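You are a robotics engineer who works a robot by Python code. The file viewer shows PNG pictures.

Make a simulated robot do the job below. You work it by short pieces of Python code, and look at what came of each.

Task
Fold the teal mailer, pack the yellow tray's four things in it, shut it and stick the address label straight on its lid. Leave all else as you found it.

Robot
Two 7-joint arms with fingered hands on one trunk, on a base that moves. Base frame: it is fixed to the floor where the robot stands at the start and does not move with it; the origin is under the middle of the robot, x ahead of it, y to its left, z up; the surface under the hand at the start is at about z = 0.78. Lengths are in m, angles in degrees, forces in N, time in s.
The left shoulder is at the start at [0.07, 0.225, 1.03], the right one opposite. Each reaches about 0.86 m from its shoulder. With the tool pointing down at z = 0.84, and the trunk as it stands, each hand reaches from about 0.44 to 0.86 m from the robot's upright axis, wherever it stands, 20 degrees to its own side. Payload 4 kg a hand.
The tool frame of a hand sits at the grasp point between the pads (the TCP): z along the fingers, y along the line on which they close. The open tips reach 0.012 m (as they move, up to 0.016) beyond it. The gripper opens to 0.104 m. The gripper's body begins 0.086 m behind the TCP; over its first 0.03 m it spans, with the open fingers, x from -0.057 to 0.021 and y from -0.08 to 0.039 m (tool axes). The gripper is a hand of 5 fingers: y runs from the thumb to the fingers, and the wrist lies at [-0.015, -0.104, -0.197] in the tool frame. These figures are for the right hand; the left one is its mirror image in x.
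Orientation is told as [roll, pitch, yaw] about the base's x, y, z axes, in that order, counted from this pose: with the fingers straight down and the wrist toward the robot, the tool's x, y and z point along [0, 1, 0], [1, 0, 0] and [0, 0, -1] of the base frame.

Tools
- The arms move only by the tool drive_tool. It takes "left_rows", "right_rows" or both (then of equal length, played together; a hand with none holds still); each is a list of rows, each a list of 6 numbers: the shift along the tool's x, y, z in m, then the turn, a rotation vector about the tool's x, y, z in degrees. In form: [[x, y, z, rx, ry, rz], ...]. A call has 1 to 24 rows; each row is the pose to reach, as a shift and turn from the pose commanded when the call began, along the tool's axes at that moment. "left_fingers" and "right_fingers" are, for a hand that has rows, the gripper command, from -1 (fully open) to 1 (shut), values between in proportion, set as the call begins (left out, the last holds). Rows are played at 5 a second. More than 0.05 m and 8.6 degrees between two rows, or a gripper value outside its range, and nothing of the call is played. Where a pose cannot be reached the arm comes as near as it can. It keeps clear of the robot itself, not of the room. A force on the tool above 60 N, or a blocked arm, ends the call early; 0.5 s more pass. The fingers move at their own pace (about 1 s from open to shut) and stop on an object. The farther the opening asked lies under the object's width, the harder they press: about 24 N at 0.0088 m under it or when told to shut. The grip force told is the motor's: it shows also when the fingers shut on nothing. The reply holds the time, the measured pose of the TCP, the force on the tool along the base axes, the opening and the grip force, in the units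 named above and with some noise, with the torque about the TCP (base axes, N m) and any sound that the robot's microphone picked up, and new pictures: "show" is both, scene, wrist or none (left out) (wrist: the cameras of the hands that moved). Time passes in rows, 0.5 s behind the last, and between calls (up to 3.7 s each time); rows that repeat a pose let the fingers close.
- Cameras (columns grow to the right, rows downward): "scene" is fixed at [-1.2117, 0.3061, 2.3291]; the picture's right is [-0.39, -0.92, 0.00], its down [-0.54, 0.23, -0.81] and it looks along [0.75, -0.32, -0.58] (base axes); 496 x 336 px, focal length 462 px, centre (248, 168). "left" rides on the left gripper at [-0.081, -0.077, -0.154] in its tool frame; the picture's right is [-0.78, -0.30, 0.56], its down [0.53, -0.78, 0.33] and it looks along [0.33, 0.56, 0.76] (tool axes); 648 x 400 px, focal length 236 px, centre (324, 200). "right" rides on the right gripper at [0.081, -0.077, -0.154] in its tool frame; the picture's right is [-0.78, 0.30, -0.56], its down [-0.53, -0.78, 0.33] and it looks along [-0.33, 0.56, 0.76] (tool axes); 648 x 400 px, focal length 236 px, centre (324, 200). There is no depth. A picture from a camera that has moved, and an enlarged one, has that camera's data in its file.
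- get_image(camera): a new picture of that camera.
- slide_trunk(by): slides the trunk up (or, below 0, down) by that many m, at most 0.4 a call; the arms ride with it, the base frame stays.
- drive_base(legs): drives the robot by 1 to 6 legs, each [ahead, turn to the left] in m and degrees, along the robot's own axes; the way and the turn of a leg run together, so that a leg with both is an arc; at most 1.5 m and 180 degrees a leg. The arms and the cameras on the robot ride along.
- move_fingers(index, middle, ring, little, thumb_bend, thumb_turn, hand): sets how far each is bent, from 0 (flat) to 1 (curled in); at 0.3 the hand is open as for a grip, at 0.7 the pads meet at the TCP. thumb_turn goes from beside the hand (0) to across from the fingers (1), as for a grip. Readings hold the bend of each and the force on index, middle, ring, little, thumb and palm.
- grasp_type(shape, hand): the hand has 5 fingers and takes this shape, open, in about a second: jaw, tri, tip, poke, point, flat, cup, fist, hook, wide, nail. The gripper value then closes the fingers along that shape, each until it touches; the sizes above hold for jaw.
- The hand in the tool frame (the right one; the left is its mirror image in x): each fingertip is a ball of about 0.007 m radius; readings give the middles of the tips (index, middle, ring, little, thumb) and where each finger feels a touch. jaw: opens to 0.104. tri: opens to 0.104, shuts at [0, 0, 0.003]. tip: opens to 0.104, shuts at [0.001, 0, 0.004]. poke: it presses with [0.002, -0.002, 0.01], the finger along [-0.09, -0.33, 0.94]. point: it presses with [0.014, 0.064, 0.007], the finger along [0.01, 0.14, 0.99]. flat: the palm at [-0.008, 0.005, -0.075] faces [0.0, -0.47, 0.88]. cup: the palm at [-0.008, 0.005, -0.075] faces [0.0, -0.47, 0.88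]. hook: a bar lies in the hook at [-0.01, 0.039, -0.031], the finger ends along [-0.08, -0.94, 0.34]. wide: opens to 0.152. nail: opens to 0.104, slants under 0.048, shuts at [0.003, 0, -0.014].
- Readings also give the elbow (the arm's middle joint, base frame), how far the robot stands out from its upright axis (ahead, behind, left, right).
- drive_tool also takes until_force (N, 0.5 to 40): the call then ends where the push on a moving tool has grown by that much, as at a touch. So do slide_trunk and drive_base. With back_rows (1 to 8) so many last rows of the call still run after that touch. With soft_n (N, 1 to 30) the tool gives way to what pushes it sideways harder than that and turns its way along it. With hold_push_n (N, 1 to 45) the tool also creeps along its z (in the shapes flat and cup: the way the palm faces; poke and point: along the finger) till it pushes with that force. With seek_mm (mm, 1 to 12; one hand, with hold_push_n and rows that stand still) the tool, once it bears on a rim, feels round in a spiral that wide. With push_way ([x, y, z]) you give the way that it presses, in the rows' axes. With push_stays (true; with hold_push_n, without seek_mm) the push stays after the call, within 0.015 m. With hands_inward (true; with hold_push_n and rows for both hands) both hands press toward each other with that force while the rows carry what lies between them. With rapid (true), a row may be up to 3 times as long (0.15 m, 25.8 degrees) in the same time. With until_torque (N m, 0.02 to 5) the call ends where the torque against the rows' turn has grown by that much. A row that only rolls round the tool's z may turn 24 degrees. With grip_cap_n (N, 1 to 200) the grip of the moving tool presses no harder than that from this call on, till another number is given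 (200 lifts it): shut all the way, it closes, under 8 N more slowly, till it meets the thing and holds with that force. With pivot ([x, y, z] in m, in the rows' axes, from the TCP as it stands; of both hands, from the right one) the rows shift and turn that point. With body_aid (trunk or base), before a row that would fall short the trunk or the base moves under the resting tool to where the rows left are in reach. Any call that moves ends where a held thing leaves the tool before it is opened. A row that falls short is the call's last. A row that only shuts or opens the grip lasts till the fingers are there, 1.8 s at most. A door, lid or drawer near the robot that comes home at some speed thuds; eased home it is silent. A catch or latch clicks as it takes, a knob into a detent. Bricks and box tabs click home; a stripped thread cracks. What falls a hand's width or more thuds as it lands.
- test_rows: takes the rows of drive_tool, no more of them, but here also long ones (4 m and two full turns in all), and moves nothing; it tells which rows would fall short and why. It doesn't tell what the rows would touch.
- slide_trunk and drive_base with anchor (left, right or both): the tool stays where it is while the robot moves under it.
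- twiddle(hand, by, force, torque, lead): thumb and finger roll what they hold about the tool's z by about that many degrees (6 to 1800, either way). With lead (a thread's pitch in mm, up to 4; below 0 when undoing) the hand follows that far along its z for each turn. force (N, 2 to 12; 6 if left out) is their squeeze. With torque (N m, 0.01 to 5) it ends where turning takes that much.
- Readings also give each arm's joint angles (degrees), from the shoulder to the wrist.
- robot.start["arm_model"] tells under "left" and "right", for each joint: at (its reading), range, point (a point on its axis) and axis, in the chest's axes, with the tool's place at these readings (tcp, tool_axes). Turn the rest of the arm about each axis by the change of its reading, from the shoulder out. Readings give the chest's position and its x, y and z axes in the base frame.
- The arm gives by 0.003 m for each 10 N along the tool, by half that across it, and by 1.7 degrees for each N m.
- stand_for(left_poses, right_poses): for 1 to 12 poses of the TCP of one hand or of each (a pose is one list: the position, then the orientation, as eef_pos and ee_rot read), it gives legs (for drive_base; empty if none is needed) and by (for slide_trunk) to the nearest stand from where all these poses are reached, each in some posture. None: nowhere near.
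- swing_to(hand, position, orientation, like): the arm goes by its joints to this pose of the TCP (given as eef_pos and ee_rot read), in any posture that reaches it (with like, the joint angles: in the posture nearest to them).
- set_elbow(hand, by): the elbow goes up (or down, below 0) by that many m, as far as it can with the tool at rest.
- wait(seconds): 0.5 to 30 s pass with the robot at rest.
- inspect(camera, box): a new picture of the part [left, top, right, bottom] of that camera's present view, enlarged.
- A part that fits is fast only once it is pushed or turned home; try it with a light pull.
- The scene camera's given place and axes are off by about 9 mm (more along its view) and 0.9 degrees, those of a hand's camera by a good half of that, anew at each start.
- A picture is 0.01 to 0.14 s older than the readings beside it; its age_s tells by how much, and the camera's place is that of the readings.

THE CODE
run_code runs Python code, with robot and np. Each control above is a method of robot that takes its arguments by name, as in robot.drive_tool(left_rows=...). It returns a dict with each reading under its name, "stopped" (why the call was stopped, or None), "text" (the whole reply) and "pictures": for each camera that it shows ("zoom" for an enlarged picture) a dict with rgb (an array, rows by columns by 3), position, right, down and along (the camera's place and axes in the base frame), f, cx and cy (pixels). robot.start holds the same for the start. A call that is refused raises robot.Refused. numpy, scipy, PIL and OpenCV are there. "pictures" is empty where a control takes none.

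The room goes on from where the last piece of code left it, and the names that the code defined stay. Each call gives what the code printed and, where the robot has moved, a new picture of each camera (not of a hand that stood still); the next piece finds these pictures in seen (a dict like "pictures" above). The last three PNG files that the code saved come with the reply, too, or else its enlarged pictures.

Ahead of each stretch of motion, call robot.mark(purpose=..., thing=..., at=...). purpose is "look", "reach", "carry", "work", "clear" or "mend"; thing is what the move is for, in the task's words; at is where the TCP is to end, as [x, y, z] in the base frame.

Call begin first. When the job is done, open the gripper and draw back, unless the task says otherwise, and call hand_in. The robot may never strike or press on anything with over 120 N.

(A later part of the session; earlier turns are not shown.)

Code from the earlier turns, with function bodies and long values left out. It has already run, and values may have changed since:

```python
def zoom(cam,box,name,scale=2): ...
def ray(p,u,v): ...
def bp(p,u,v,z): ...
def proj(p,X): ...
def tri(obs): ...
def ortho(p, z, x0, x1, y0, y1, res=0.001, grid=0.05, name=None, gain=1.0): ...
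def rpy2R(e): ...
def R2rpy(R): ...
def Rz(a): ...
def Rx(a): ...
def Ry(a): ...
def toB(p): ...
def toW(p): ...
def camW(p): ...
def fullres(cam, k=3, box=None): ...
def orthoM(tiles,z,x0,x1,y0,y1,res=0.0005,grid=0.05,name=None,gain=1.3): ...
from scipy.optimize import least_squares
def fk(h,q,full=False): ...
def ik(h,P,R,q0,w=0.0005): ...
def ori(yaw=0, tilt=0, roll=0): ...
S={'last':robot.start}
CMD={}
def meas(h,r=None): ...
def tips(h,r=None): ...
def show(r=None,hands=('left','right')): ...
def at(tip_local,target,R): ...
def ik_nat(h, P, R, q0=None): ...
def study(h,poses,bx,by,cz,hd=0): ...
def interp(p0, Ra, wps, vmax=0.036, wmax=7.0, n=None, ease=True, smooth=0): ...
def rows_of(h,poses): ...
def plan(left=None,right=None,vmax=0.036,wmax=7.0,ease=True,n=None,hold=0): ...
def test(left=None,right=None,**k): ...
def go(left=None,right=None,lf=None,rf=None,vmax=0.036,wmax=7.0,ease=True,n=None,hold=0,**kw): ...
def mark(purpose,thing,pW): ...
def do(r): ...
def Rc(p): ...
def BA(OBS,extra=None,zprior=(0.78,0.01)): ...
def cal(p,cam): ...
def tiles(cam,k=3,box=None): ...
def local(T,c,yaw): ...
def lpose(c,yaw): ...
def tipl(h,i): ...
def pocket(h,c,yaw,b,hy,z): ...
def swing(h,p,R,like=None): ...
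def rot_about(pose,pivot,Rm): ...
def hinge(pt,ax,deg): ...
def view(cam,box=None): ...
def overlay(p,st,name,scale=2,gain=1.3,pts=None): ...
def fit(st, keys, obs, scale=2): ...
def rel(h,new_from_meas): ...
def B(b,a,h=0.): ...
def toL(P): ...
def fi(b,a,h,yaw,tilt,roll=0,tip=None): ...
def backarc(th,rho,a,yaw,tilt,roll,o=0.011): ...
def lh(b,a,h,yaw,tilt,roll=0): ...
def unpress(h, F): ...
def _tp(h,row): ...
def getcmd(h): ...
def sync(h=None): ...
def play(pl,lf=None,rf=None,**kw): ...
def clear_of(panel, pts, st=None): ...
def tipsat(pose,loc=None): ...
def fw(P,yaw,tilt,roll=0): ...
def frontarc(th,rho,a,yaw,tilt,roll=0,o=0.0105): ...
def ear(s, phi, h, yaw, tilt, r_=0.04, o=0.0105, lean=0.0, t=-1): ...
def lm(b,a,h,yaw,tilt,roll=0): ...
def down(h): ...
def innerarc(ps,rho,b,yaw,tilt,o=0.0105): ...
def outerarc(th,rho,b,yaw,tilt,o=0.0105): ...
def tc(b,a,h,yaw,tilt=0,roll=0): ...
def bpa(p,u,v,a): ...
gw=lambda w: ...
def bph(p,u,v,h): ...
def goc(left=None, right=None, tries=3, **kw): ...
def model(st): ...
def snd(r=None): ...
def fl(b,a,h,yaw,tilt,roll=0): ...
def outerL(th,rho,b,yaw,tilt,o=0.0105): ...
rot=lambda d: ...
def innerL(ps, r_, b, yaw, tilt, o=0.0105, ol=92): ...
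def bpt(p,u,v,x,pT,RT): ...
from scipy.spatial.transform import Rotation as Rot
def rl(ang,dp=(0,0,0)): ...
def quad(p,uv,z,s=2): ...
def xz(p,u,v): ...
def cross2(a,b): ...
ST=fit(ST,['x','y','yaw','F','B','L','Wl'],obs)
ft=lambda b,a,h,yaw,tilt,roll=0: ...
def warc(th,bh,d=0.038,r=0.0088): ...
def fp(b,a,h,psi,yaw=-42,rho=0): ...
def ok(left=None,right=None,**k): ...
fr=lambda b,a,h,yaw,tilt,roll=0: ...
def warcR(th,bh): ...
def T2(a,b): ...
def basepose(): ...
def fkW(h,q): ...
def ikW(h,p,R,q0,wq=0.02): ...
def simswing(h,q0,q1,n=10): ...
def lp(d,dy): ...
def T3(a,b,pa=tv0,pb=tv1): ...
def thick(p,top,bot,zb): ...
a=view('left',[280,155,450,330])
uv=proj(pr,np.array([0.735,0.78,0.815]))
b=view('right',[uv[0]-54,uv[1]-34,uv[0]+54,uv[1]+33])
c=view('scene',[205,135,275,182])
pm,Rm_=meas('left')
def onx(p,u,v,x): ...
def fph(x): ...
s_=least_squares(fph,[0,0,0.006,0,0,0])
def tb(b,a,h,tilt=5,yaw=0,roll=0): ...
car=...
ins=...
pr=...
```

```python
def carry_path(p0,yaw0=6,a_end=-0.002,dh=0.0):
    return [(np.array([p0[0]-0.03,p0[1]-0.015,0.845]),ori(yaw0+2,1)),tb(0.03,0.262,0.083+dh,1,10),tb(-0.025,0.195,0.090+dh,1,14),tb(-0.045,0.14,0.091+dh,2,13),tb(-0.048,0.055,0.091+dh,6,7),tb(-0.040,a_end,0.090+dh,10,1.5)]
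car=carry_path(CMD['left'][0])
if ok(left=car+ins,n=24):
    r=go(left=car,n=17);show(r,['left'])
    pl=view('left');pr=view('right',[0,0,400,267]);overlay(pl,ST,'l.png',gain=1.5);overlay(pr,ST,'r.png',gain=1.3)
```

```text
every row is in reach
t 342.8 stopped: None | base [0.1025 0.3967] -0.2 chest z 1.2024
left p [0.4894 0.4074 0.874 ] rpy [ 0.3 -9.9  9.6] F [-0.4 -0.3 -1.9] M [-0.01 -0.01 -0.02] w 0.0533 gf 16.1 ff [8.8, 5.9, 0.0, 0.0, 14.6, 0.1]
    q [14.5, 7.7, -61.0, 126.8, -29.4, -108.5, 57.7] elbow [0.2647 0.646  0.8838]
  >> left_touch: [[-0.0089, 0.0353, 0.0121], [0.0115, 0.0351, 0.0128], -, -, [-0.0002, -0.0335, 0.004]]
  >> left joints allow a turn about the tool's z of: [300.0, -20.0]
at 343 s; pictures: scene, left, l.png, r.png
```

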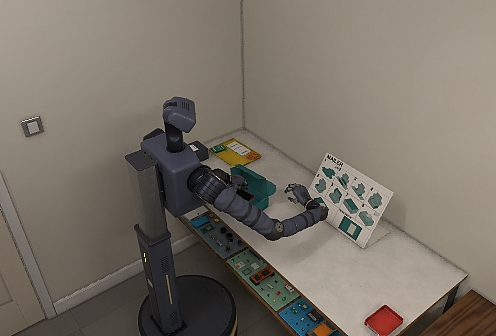

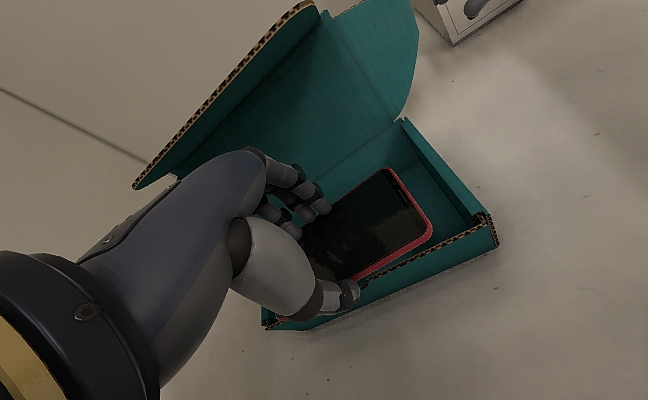

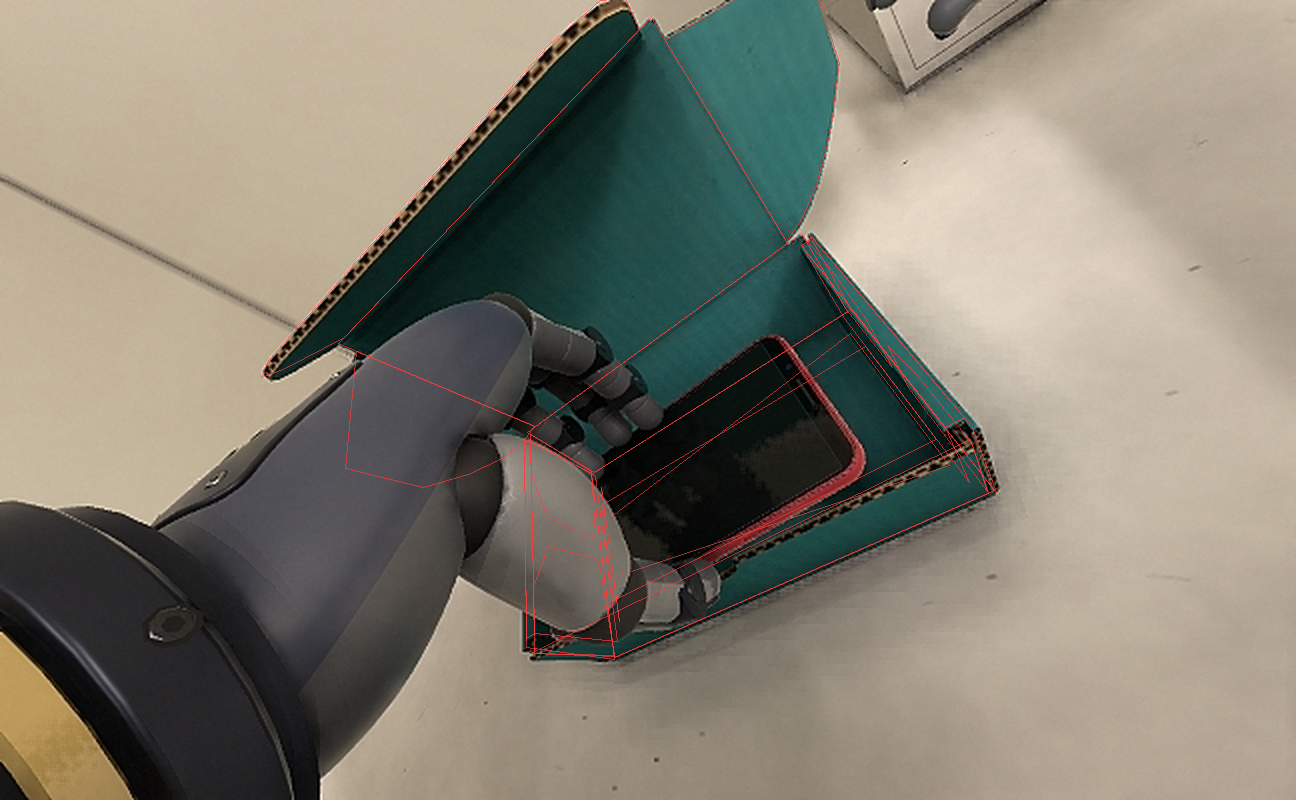

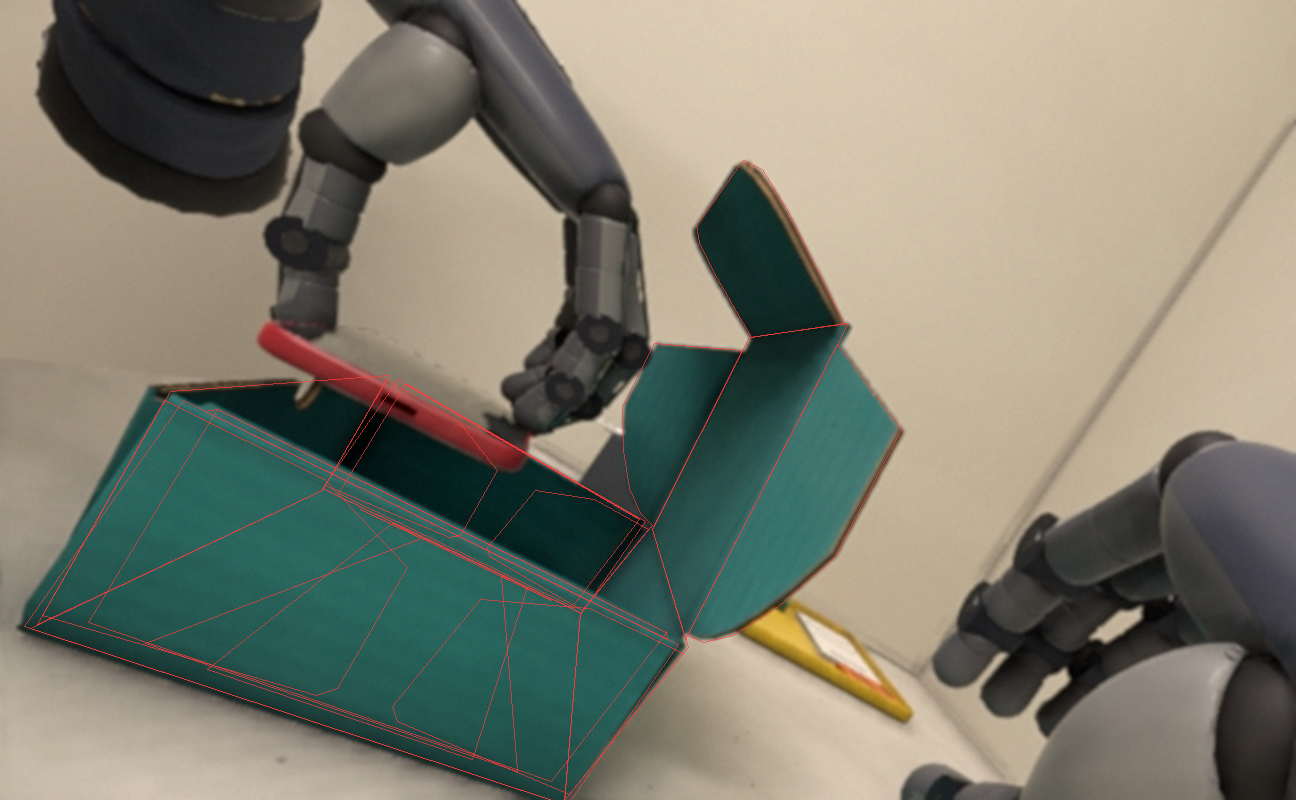

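```python
ins=[tb(-0.014,-0.003,0.086,10,1.5),tb(-0.002,-0.003,0.07,8,1.5),tb(0.004,-0.003,0.045,7,1.5),tb(0.004,-0.003,0.023,6,1.5)]
r=go(left=ins,n=8);show(r,['left'])
r=go(left=[tb(0.004,-0.003,0.012,6,1.5)],n=3,until_force=3,ease=False);sync('left');show(r,['left']);print(toL(meas('left')[0]))
pl=view('left',[200,60,560,340]);overlay(pl,ST,'l.png',gain=1.7)
```

```text
t 344.9 stopped: None | base [0.1025 0.3967] -0.2 chest z 1.2023
left p [0.5331 0.4126 0.8034] rpy [ 0.1 -6.1  9.5] F [ 0.7  0.2 -1.5] M [ 0.02 -0.01  0.01] w 0.0532 gf 16.8 ff [8.2, 6.8, 0.1, 0.0, 14.8, 0.0]
    q [13.9, 10.0, -55.2, 114.2, -22.0, -94.8, 60.9] elbow [0.2638 0.6605 0.8885]
  >> left_touch: [[-0.009, 0.0347, 0.0118], [0.0107, 0.0348, 0.013], -, -, [-0.0003, -0.0328, 0.0042]]
  >> left joints allow a turn about the tool's z of: [270.0, -40.0]
t 346.1 stopped: stopped in row 3 (left hand): the force on the tool changed by as much as was asked; the commanded pose now lies on the row's line, as far along as the tool got | base [0.1025 0.3967] -0.2 chest z 1.2022
left p [0.5331 0.4119 0.7989] rpy [ 0.1 -6.2  9.5] F [ 0.7 -0.2 -0.3] M [-0.01 -0.04  0.01] w 0.0437 gf 16.2 ff [2.8, 13.0, 0.0, 0.0, 12.8, 0.1]
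    q [13.4, 10.0, -55.4, 113.6, -22.5, -94.0, 61.3] elbow [0.2616 0.665  0.8838]
  >> left_touch: [[-0.0046, 0.0164, 0.0089], [0.008, 0.0382, 0.0127], -, -, [-0.0009, -0.0295, 0.0043]]
  >> left joints allow a turn about the tool's z of: [270.0, -40.0]
  >> stopped in row 3 (left hand): the force on the tool changed by as much as was asked; the commanded pose now lies on the row's line, as far along as the tool got
[ 0.0048 -0.0041  0.0164]
at 346 s; pictures: scene, left, l.png
```

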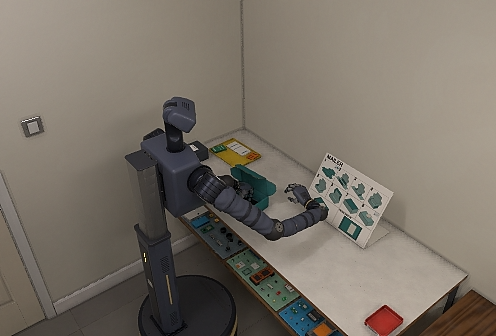

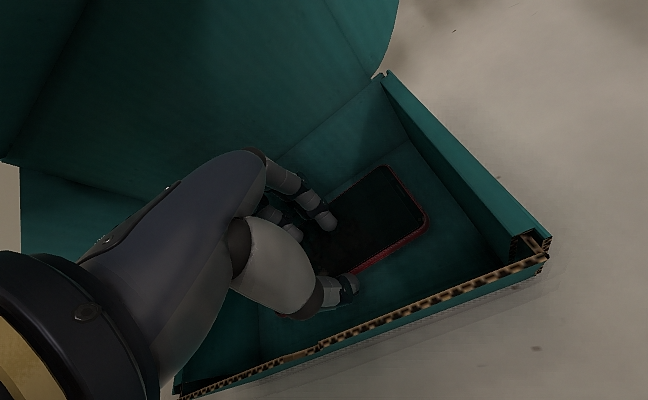

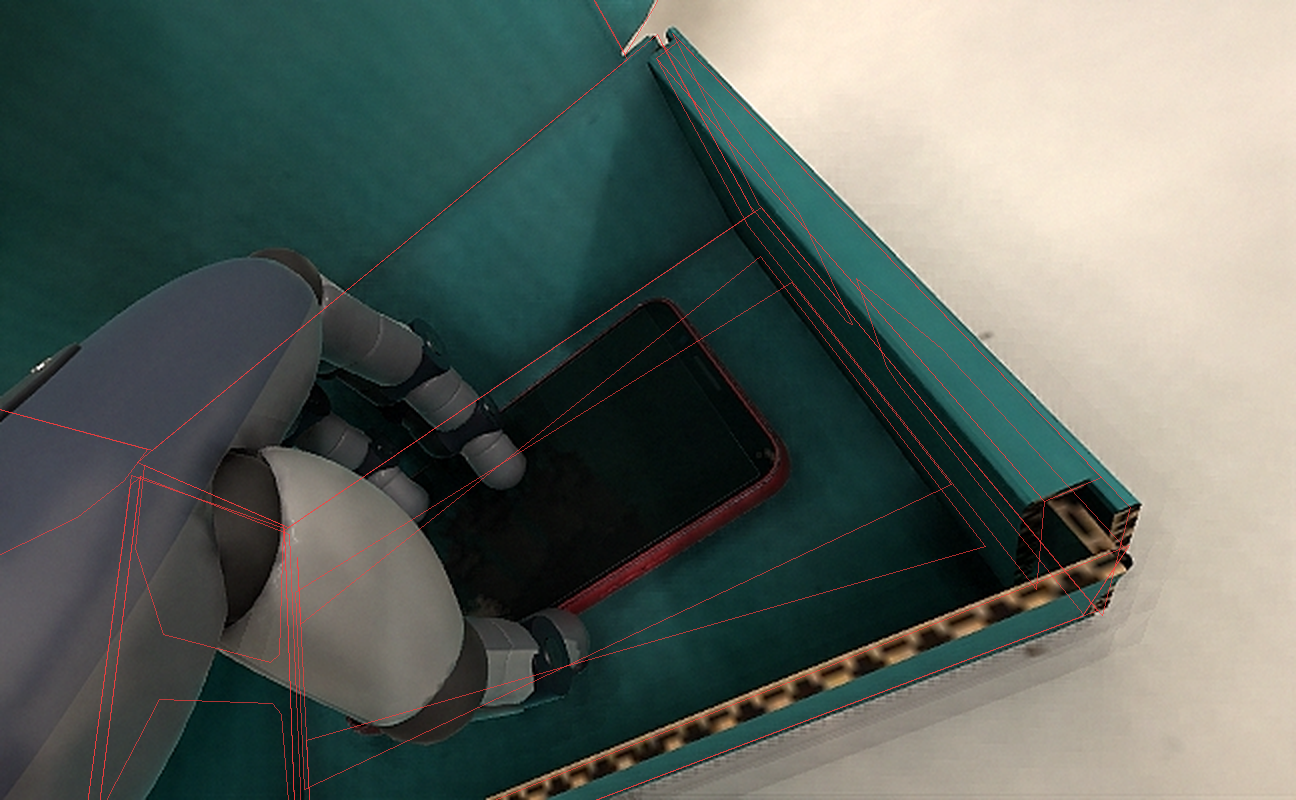

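```python
A_=bph(pl,643,307,0.0085);B_=bph(pl,760,474,0.010);C_=bph(pl,600,583,0.011);print(A_,B_,C_)
print('yaw',np.degrees(np.arctan2(-(C_-B_)[0],(C_-B_)[1])),np.degrees(np.arctan2((A_-B_)[1],(A_-B_)[0])))
print('inner wall top',bph(pl,1022,503,0.0635),bph(pl,648,63,0.0635),'foot',bph(pl,738,236,0.0),bph(pl,940,490,0),'outer',bph(pl,1137,503,0.0635),bph(pl,673,28,0.0635))
print(toL(tips('left')))
```

```text
[ 0.0468 -0.0614  0.0085] [-0.0155 -0.0663  0.01  ] [-0.0216 -0.0213  0.011 ]
yaw 7.686274687238394 4.536884647277929
inner wall top [-0.0584 -0.095   0.0635] [ 0.0584 -0.0951  0.0635] foot [ 0.0567 -0.0934  0.    ] [-0.0323 -0.0947  0.    ] outer [-0.0631 -0.1035  0.0635] [ 0.0628 -0.1035  0.0635]
[[ 0.0209 -0.0087  0.016 ]
 [ 0.0429  0.0084  0.0156]
 [ 0.0251  0.0236  0.0185]
 [ 0.027   0.0401  0.0312]
 [-0.0287 -0.0068  0.0098]]
at 346 s; pictures: none, as the robot has not moved
```

```python
g=tb(0.0015,-0.004,0.0165,1,3)
mark('clear','phone',g[0])
r=goc(left=[tb(0.004,-0.004,0.018,5,1.5),g],lf=gw(0.070),n=3);show(r,['left'])
mark('work','teal mailer: hold it down',g[0])
r=go(left=[g],n=1,hold=4,hold_push_n=16,push_way=down('left'),push_stays=True);sync('left');show(r,['left']);print(toL(tips('left')))
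pl=view('left');overlay(pl,ST,'l.png',gain=1.7)
pr=view('right',[0,0,400,267]);overlay(pr,ST,'r.png',gain=1.3)
```

```text
t 347.2 stopped: None | base [0.1025 0.3967] -0.2 chest z 1.2012
left p [0.5283 0.4108 0.8007] rpy [-0.3 -1.5 11.3] F [-2.6 -0.1  4.2] M [ 0.04 -0.17 -0.03] w 0.073 gf 0.1 ff [4.2, 0.9, 0.1, 0.1, 0.0, 0.0]
    q [13.9, 7.9, -52.6, 113.0, -18.6, -97.3, 60.0] elbow [0.267  0.6512 0.8871]
  >> left_touch: [[-0.0096, 0.0453, 0.0109], [0.0105, 0.0687, -0.0113], -, -, -]
  >> left joints allow a turn about the tool's z of: [260.0, -30.0]
t 348.8 stopped: None | base [0.1025 0.3967] -0.2 chest z 1.2012
left p [0.5347 0.4107 0.7967] rpy [-0.5 -3.2 11.3] F [ 3.9  0.7 15.1] M [ 0.2  -0.81 -0.03] w 0.073 gf 0.0 ff [9.8, 8.6, 0.0, 0.0, 0.0, 0.1]
    q [13.6, 8.3, -53.0, 112.2, -20.1, -95.3, 60.7] elbow [0.2595 0.6516 0.8875]
  >> left_mean force: [1.35, -2.5, 13.72]
  >> left_touch: [[-0.0061, 0.0424, 0.0078], [0.0111, 0.0427, 0.008], -, -, -]
  >> right_mean force: [-0.13, 0.18, 0.13]
  >> left joints allow a turn about the tool's z of: [260.0, -30.0]
[[ 0.0495 -0.0087  0.0134]
 [ 0.0509  0.008   0.012 ]
 [ 0.0479  0.0239  0.0161]
 [ 0.0458  0.0385  0.0296]
 [-0.0362 -0.008   0.0087]]
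at 349 s; pictures: scene, left, l.png, r.png
```

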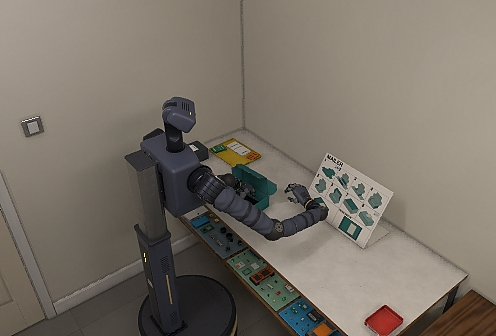

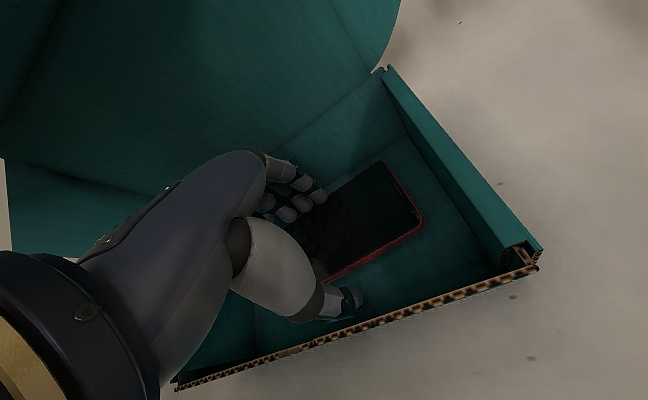

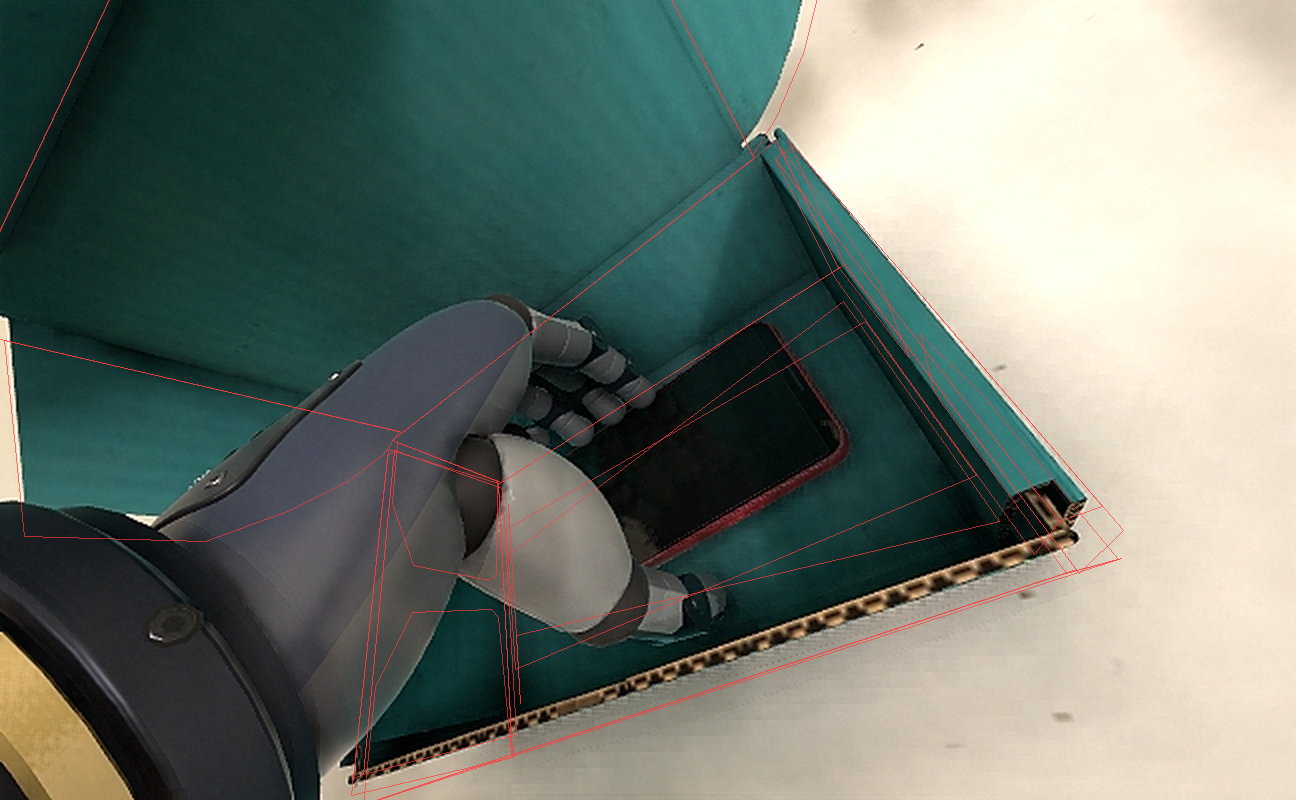

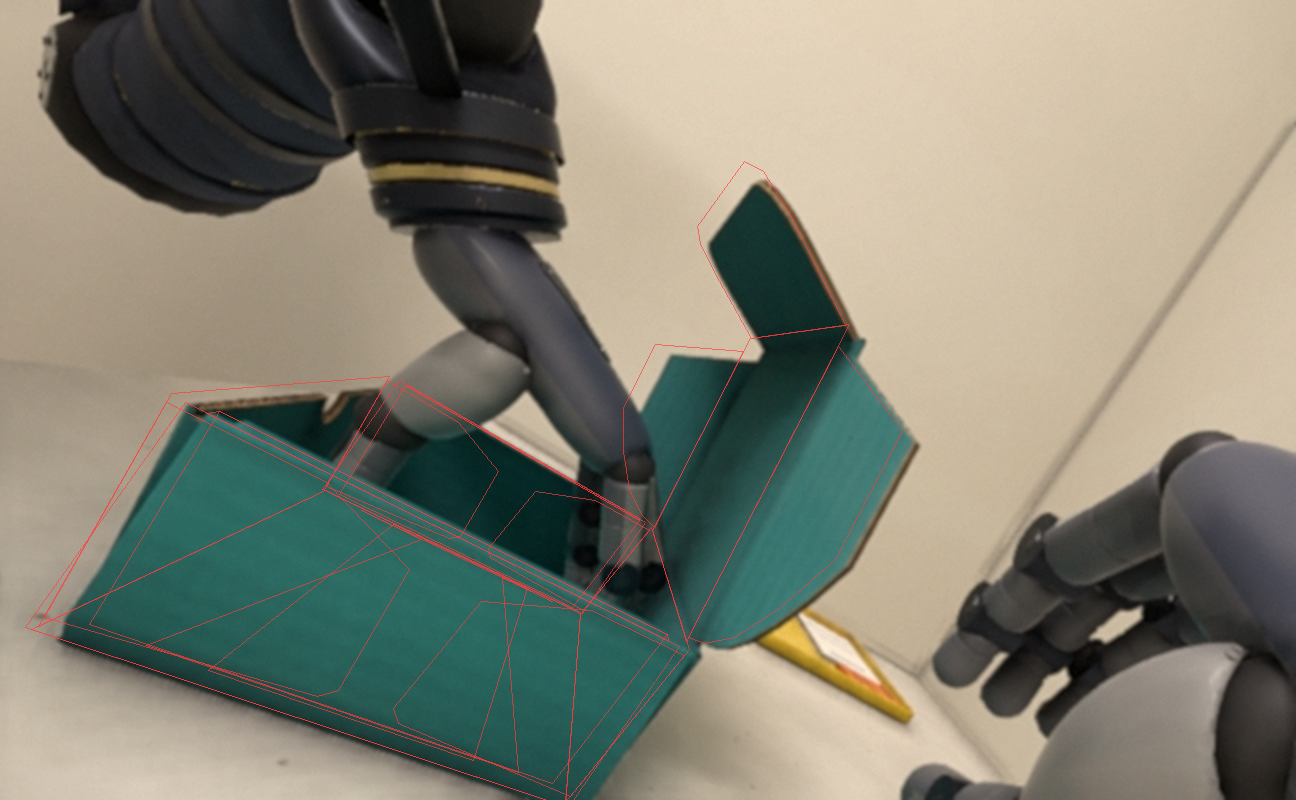

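```python
obs=[(pl,'F',1,1074,539),(pl,'F',2,352,779),(pl,'B',1,766,136),(pl,'L',0,745,147),(pl,'Or',2,781,130),(pr,'base',0,62,634),(pr,'F',1,190,407),(pr,'L',1,862,341),(pr,'L',0,700,644),(pr,'Wr',2,916,446),(pr,'Wr',3,850,569),(pr,'Wl',2,671,356)]
ST=fit(ST,['x','y','yaw','L','Wr','Wl'],obs)
M=model(ST)[0];print(toL(M['Wr']).round(4));print(toL(tips('right')))
sync('right')
```

```text
{'x': 0.5333, 'y': 0.4179, 'tilt': 0, 'B': 85.7, 'L': 10.4, 'yaw': 7.1, 'roll': 0, 'Or': 90, 'Br': 90, 'Wr': -16.4, 'F': 86.1, 'Fr': 90, 'Sr': 88, 'Ir': 92, 'Fl': 90, 'Bl': 90, 'Ol': 90, 'Sl': 88, 'Il': 92, 'Wl': 44.9, 'T': 58} res [ 4.4  0.8  1.1 -1.   3.7  0.4  2.7  6.4  0.   6.2  1.6 -0.2 10.3 -3.1  2.3 -3.5 -2.6  1.9  1.7 -1.6 -0.1 -0.8  0.9 -1.4]
[[ 0.0666 -0.0925  0.0637]
 [ 0.0548 -0.0925  0.1741]
 [ 0.072  -0.1443  0.1568]
 [ 0.0763 -0.1443  0.116 ]
 [ 0.0749 -0.1314  0.0938]
 [ 0.0725 -0.117   0.0764]
 [ 0.0695 -0.1035  0.067 ]]
[[ 0.1021 -0.1807  0.1127]
 [ 0.119  -0.1842  0.1125]
 [ 0.1355 -0.1906  0.1151]
 [ 0.1484 -0.2022  0.1238]
 [ 0.1044 -0.2022  0.085 ]]
at 349 s; pictures: scene
```

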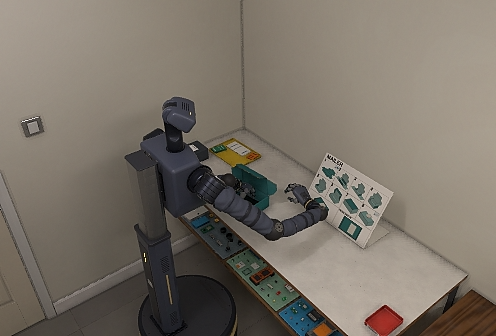

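```python
arcR=[fr(0.097,-0.150,0.110,78,55),fr(0.088,-0.130,0.108,78,55)]+[fr(*warcR(th,bh),0.108,78,55) for th,bh in [(-12,0.0615),(8,0.057),(32,0.055),(56,0.056),(80,0.059),(103,0.061)]]
if ok(right=arcR,n=15):
    mark('work','teal mailer: fold the lid\'s right wing',arcR[-1][0])
    r=goc(right=arcR,n=15);show(r)
    ST.update(Wr=98)
    pl=view('left');overlay(pl,ST,'l.png',gain=1.5)
    pr=view('right');overlay(pr,ST,'r.png',gain=1.3)
```

```text
every row is in reach
t 352.3 stopped: None | base [0.1025 0.3967] -0.2 chest z 1.2011
left p [0.532  0.4109 0.7984] rpy [-0.1 -3.  11.4] F [-1.1  2.5 16.8] M [ 0.27 -0.65  0.07] w 0.0712 gf 0.1 ff [3.6, 13.3, 0.0, 0.0, 0.1, 0.0]
    q [13.6, 8.2, -53.1, 112.4, -20.2, -96.0, 60.6] elbow [0.2635 0.6509 0.8872]
right p [0.5709 0.3119 0.8805] rpy [ -0.3 -54.9  85.2] F [ 1.8 -3.6  0. ] M [ 0.09  0.06 -0.04] w 0.0197 gf 0.0 ff [1.5, 2.5, 0.1, 0.0, 0.1, 0.1]
    q [21.0, 37.9, -36.3, 85.0, 138.7, -61.2, -98.8] elbow [ 0.2797 -0.0239  0.9578]
  >> left_touch: [[-0.0058, 0.0418, 0.009], [0.0114, 0.0414, 0.009], -, -, -]
  >> right_touch: [[0.0064, 0.0204, 0.0126], [-0.0109, 0.0344, 0.0003], -, -, -]
  >> right joints allow a turn about the tool's z of: [90.0, -110.0]
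at 353 s; pictures: scene, right, l.png, r.png
```

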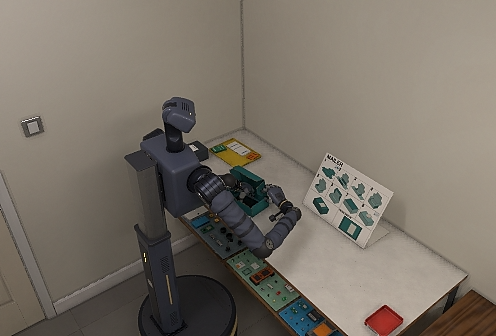

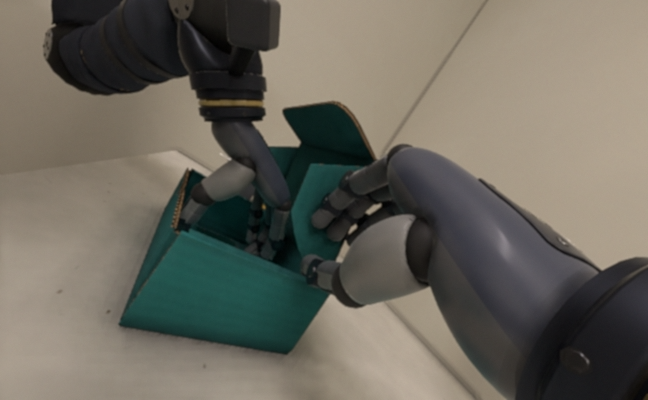

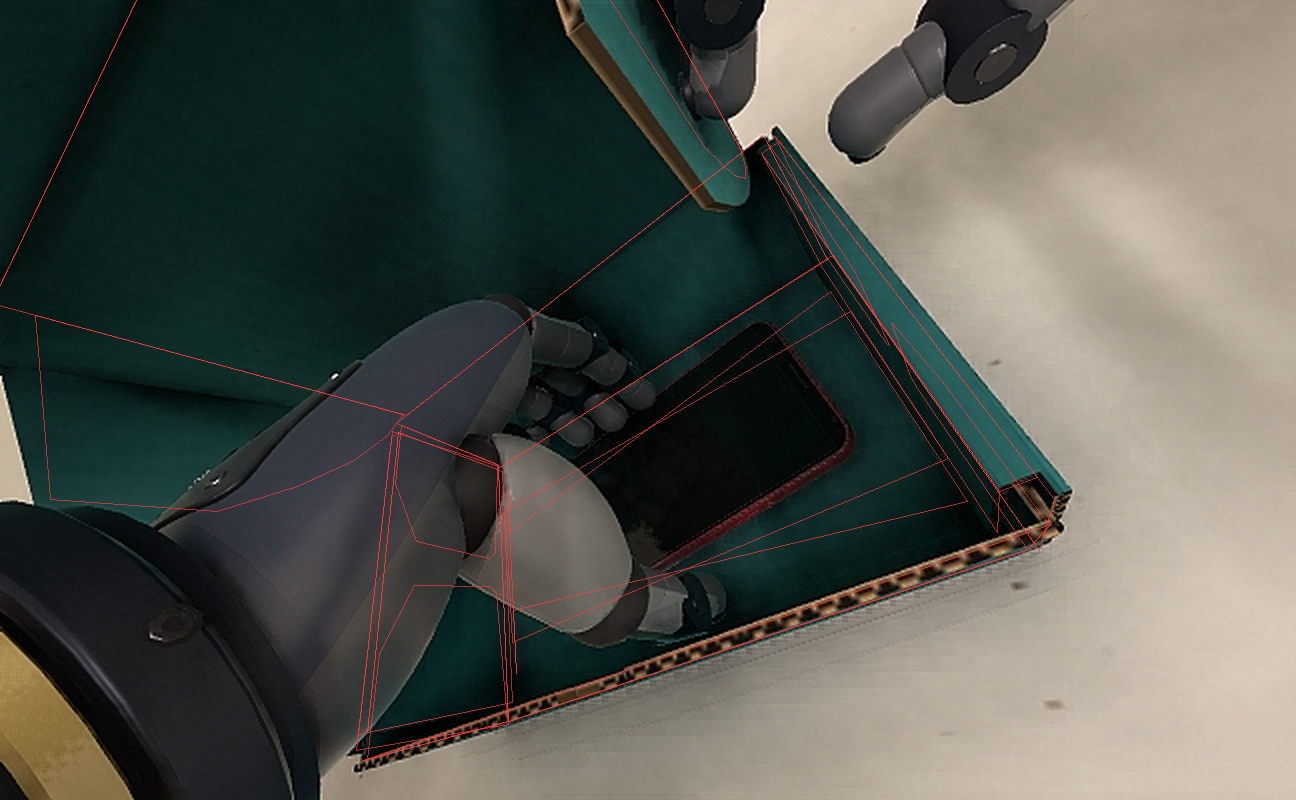

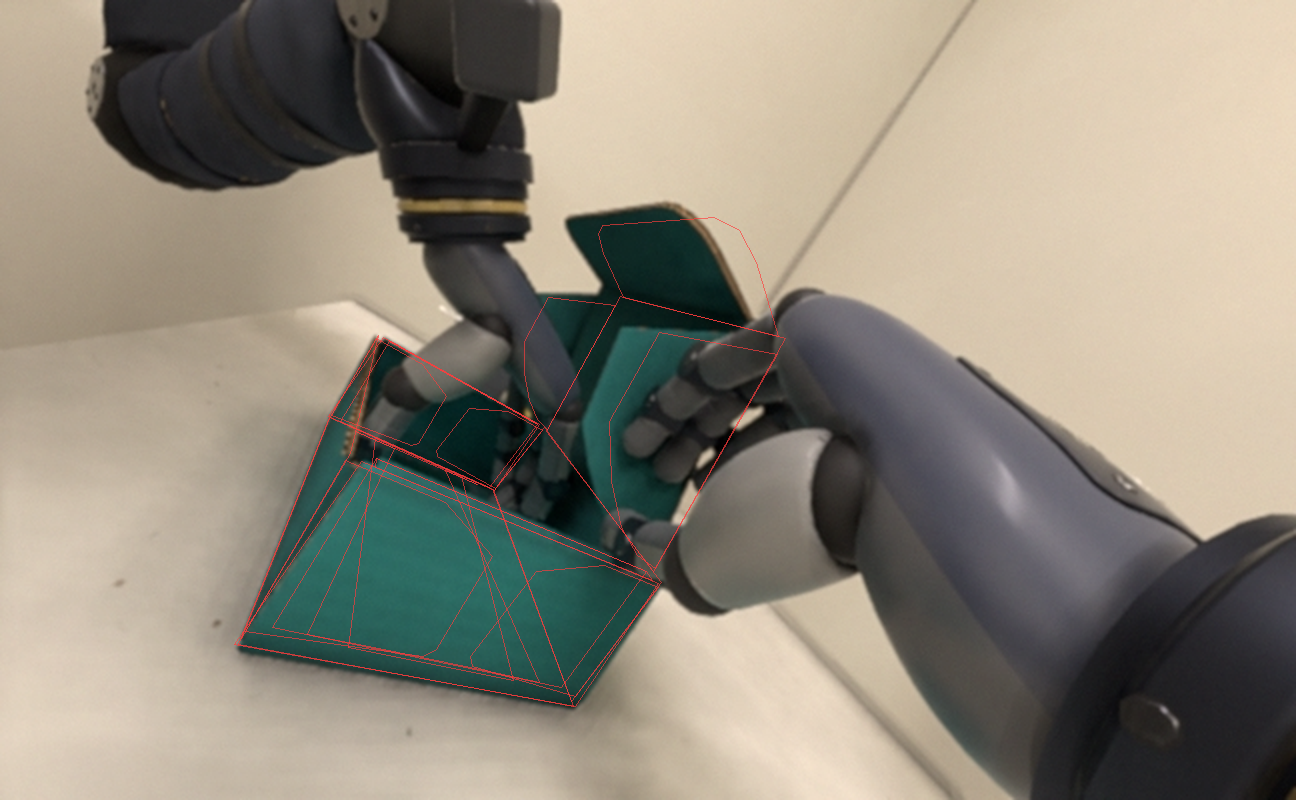

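```python
rel=[fr(0.030,-0.12,0.112,80,55),fr(0.036,-0.165,0.125,84,52)]
mark('clear','teal mailer: the lid\'s right wing',rel[-1][0])
r=goc(right=rel,n=5);show(r,['right'])
ST.update(Wr=50,L=13)
pr=view('right',[20,40,400,380]);overlay(pr,ST,'r.png',gain=1.3)
pl=view('left');overlay(pl,ST,'l.png',gain=1.5)
```

```text
t 354.8 stopped: None | base [0.1025 0.3967] -0.2 chest z 1.2014
right p [0.5957 0.2453 0.8962] rpy [ -0.4 -52.1  91.4] F [-0.6  0.6  0.3] M [0.   0.05 0.  ] w 0.0183 gf 0.1 ff [0.0, 0.0, 0.1, 0.1, 0.1, 0.1]
    q [29.8, 39.9, -35.4, 73.1, 138.8, -77.4, -96.6] elbow [ 0.3129 -0.0335  0.985 ]
  >> left_touch: [[-0.0059, 0.0418, 0.0094], [0.0112, 0.0408, 0.0093], -, -, -]
  >> right joints allow a turn about the tool's z of: [70.0, -100.0]
at 355 s; pictures: scene, right, r.png, l.png
```

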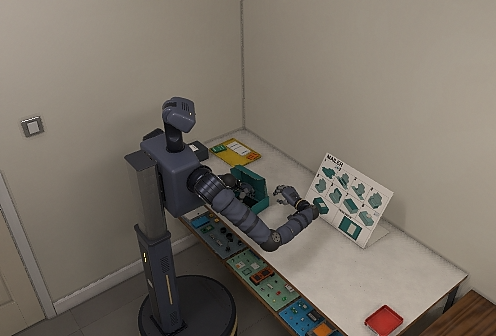

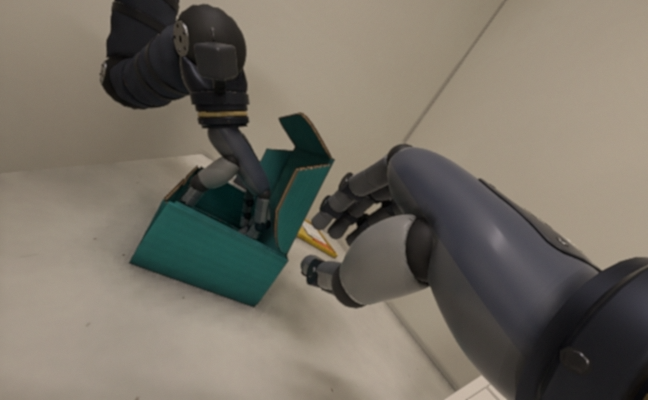

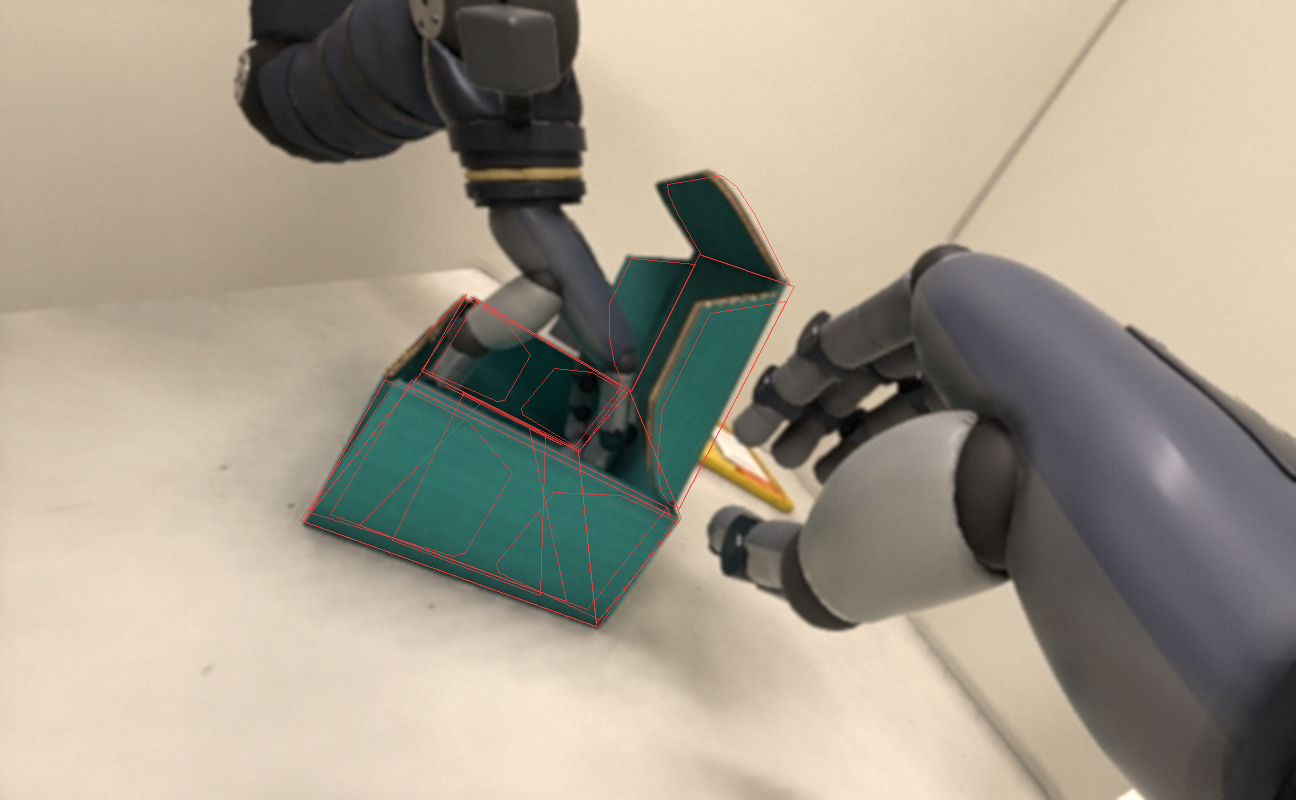

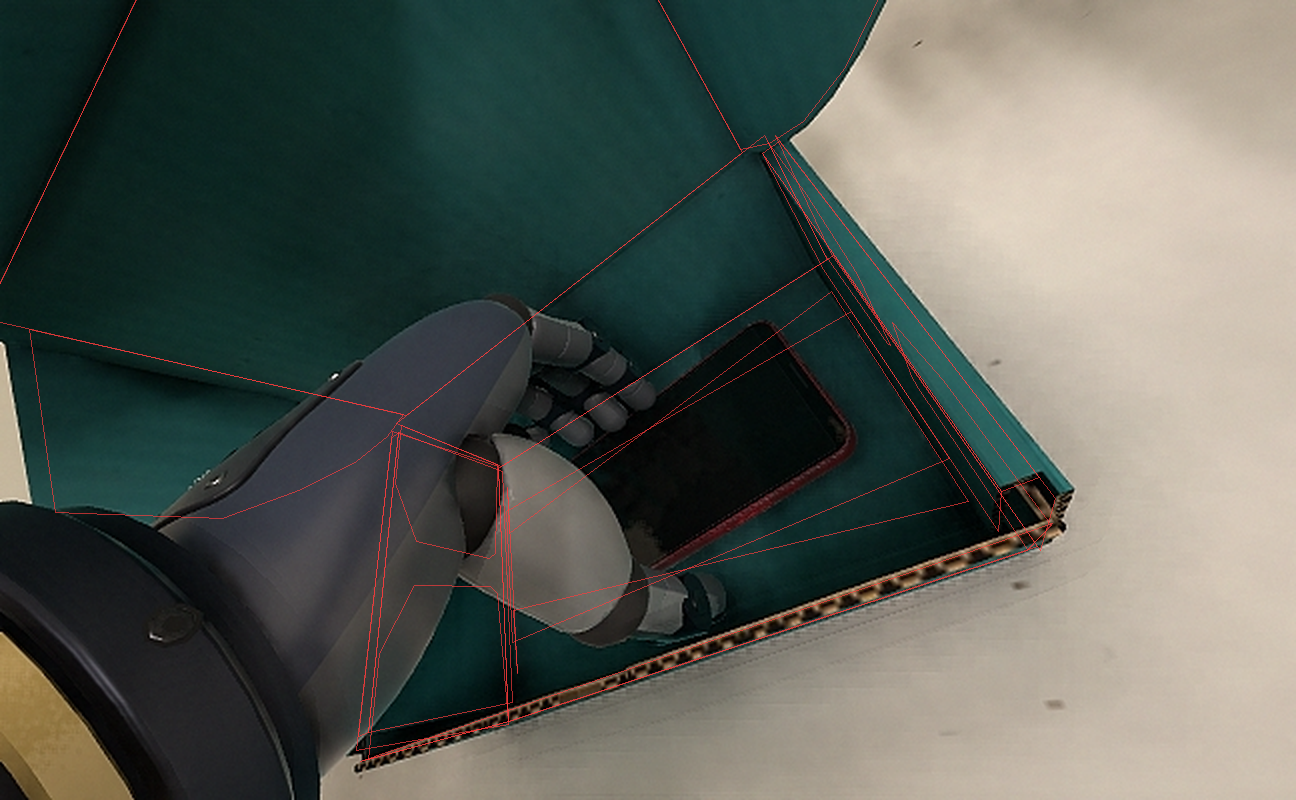

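```python
ST.update(L=14,Wr=55)
sync('left');print(toL(meas('left')[0]))
def exit_path(h0=0.03):
    return [tb(0.0,-0.004,h0,4,3),tb(-0.003,-0.004,0.062,6,3),tb(-0.011,-0.003,0.085,10,3),tb(-0.045,0.005,0.090,9,4),tb(-0.054,0.06,0.090,4,8),tb(-0.052,0.14,0.088,1,14),tb(-0.03,0.2,0.088,0,14),tb(0.04,0.27,0.085,0,8)]
GP=(np.array([0.795,0.850,0.85]),ori(3.3,2))
ex=exit_path()+[(np.array([0.70,0.79,0.865]),ori(8,1)),GP]
if ok(left=ex,n=22):
    mark('reach','screen glass pack',[0.812,0.855,0.796])
    r=goc(left=ex,n=22);show(r,['left'])
    r=do(robot.grasp_type(shape='tri',hand='left'));print(r['left_fingertips'],r['left_bend'])
    pl=view('left');overlay(pl,None,'l.png',gain=1.5)
    pr=view('right',[20,40,400,380]);overlay(pr,ST,'r.png',gain=1.3)
```

```text
[-0.0023 -0.0066  0.0159]
every row is in reach
t 359.7 stopped: None | base [0.1025 0.3967] -0.2 chest z 1.2028
left p [0.7938 0.8484 0.8497] rpy [-0.1 -1.9  3.4] F [0.8 0.3 0.4] M [0.   0.   0.01] w 0.0709 gf 0.1 ff [0.0, 0.0, 0.1, 0.0, 0.1, 0.0]
    q [43.2, 31.7, -8.8, 55.9, 34.7, -61.0, -8.2] elbow [0.3839 0.791  1.0091]
  >> left joints allow a turn about the tool's z of: [40.0, -90.0]
[[-0.0092, 0.0573, 0.0028], [0.0097, 0.0582, 0.0042], [0.0247, -0.0079, -0.0507], [0.0369, -0.0098, -0.0562], [-0.0011, -0.0588, 0.0018]] [0.31, 0.31, 0.92, 0.93, 0.34, 0.97]
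at 362 s; pictures: scene, left, l.png, r.png
```

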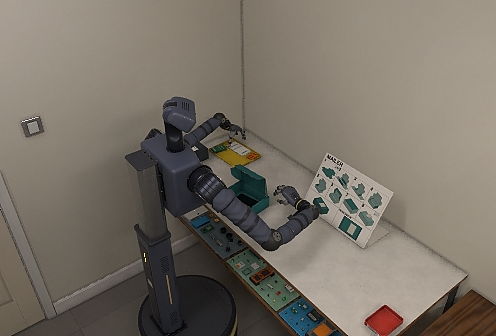

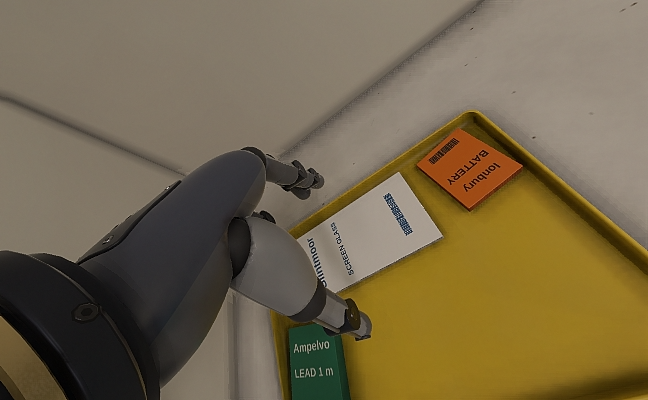

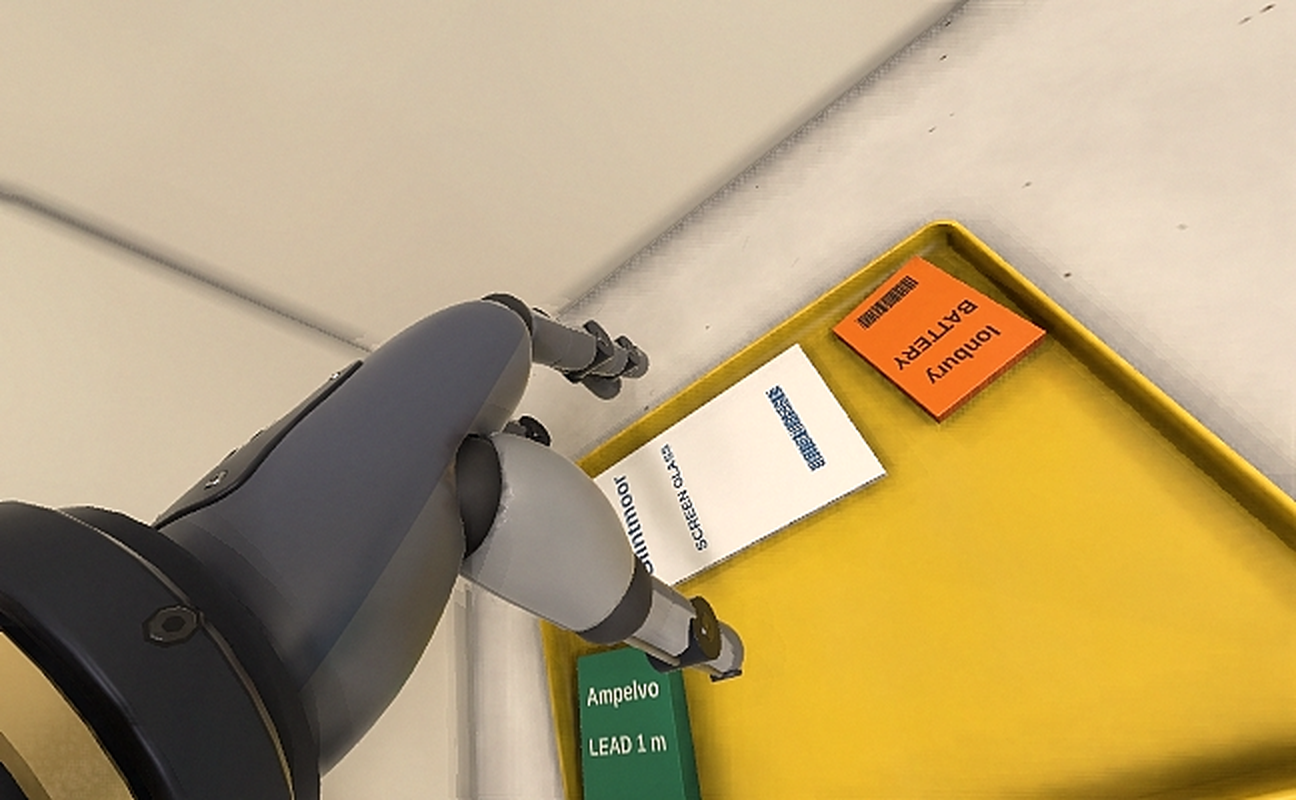

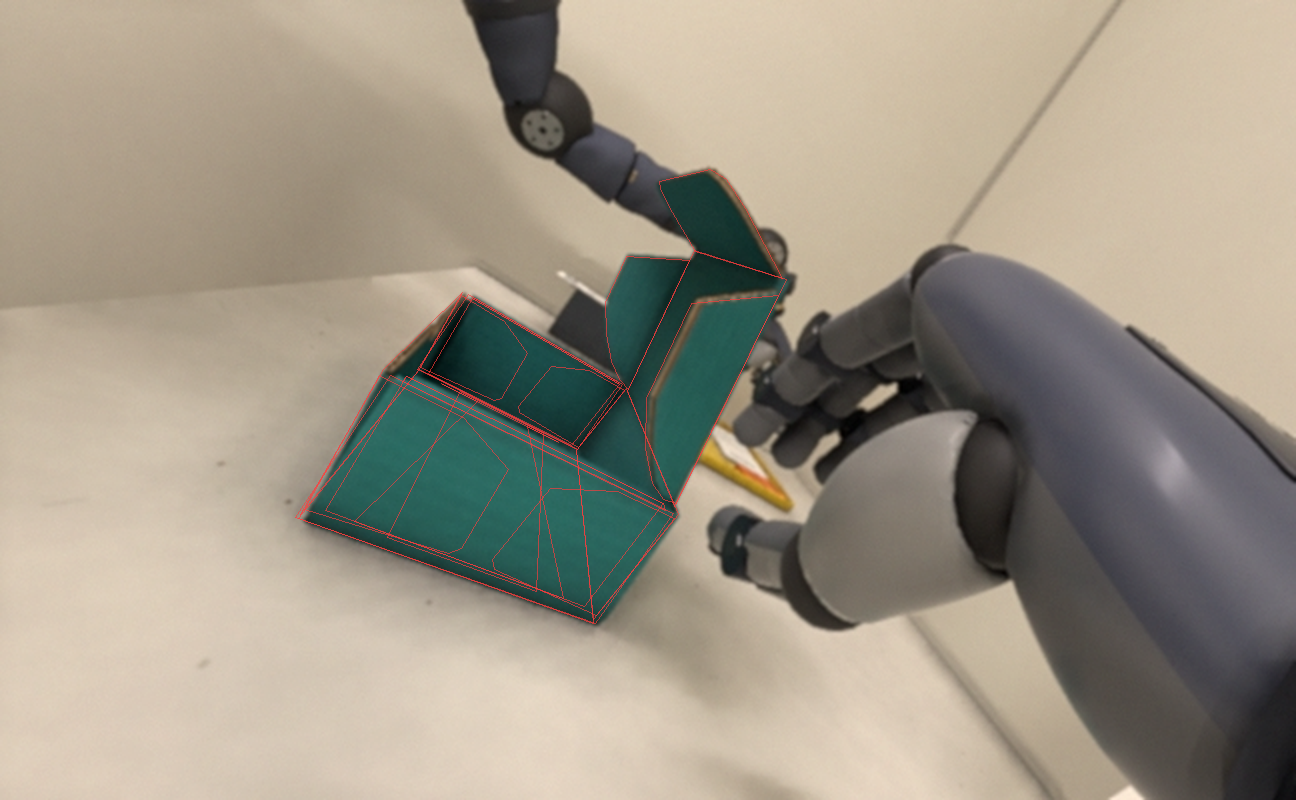

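```python
TL=tiles('left',3,[255,95,560,400])
orthoM(TL,0.7903,0.70,0.89,0.68,1.0,res=0.00025,grid=0.01,name='o.png',gain=1.5)
g1=view('left',[285,100,535,300]);overlay(g1,None,'g1.png',gain=1.4)
g2=view('left',[255,290,375,400]);overlay(g2,None,'g2.png',gain=1.6)
```

```text
at 368 s; pictures: o.png, g1.png, g2.png
```

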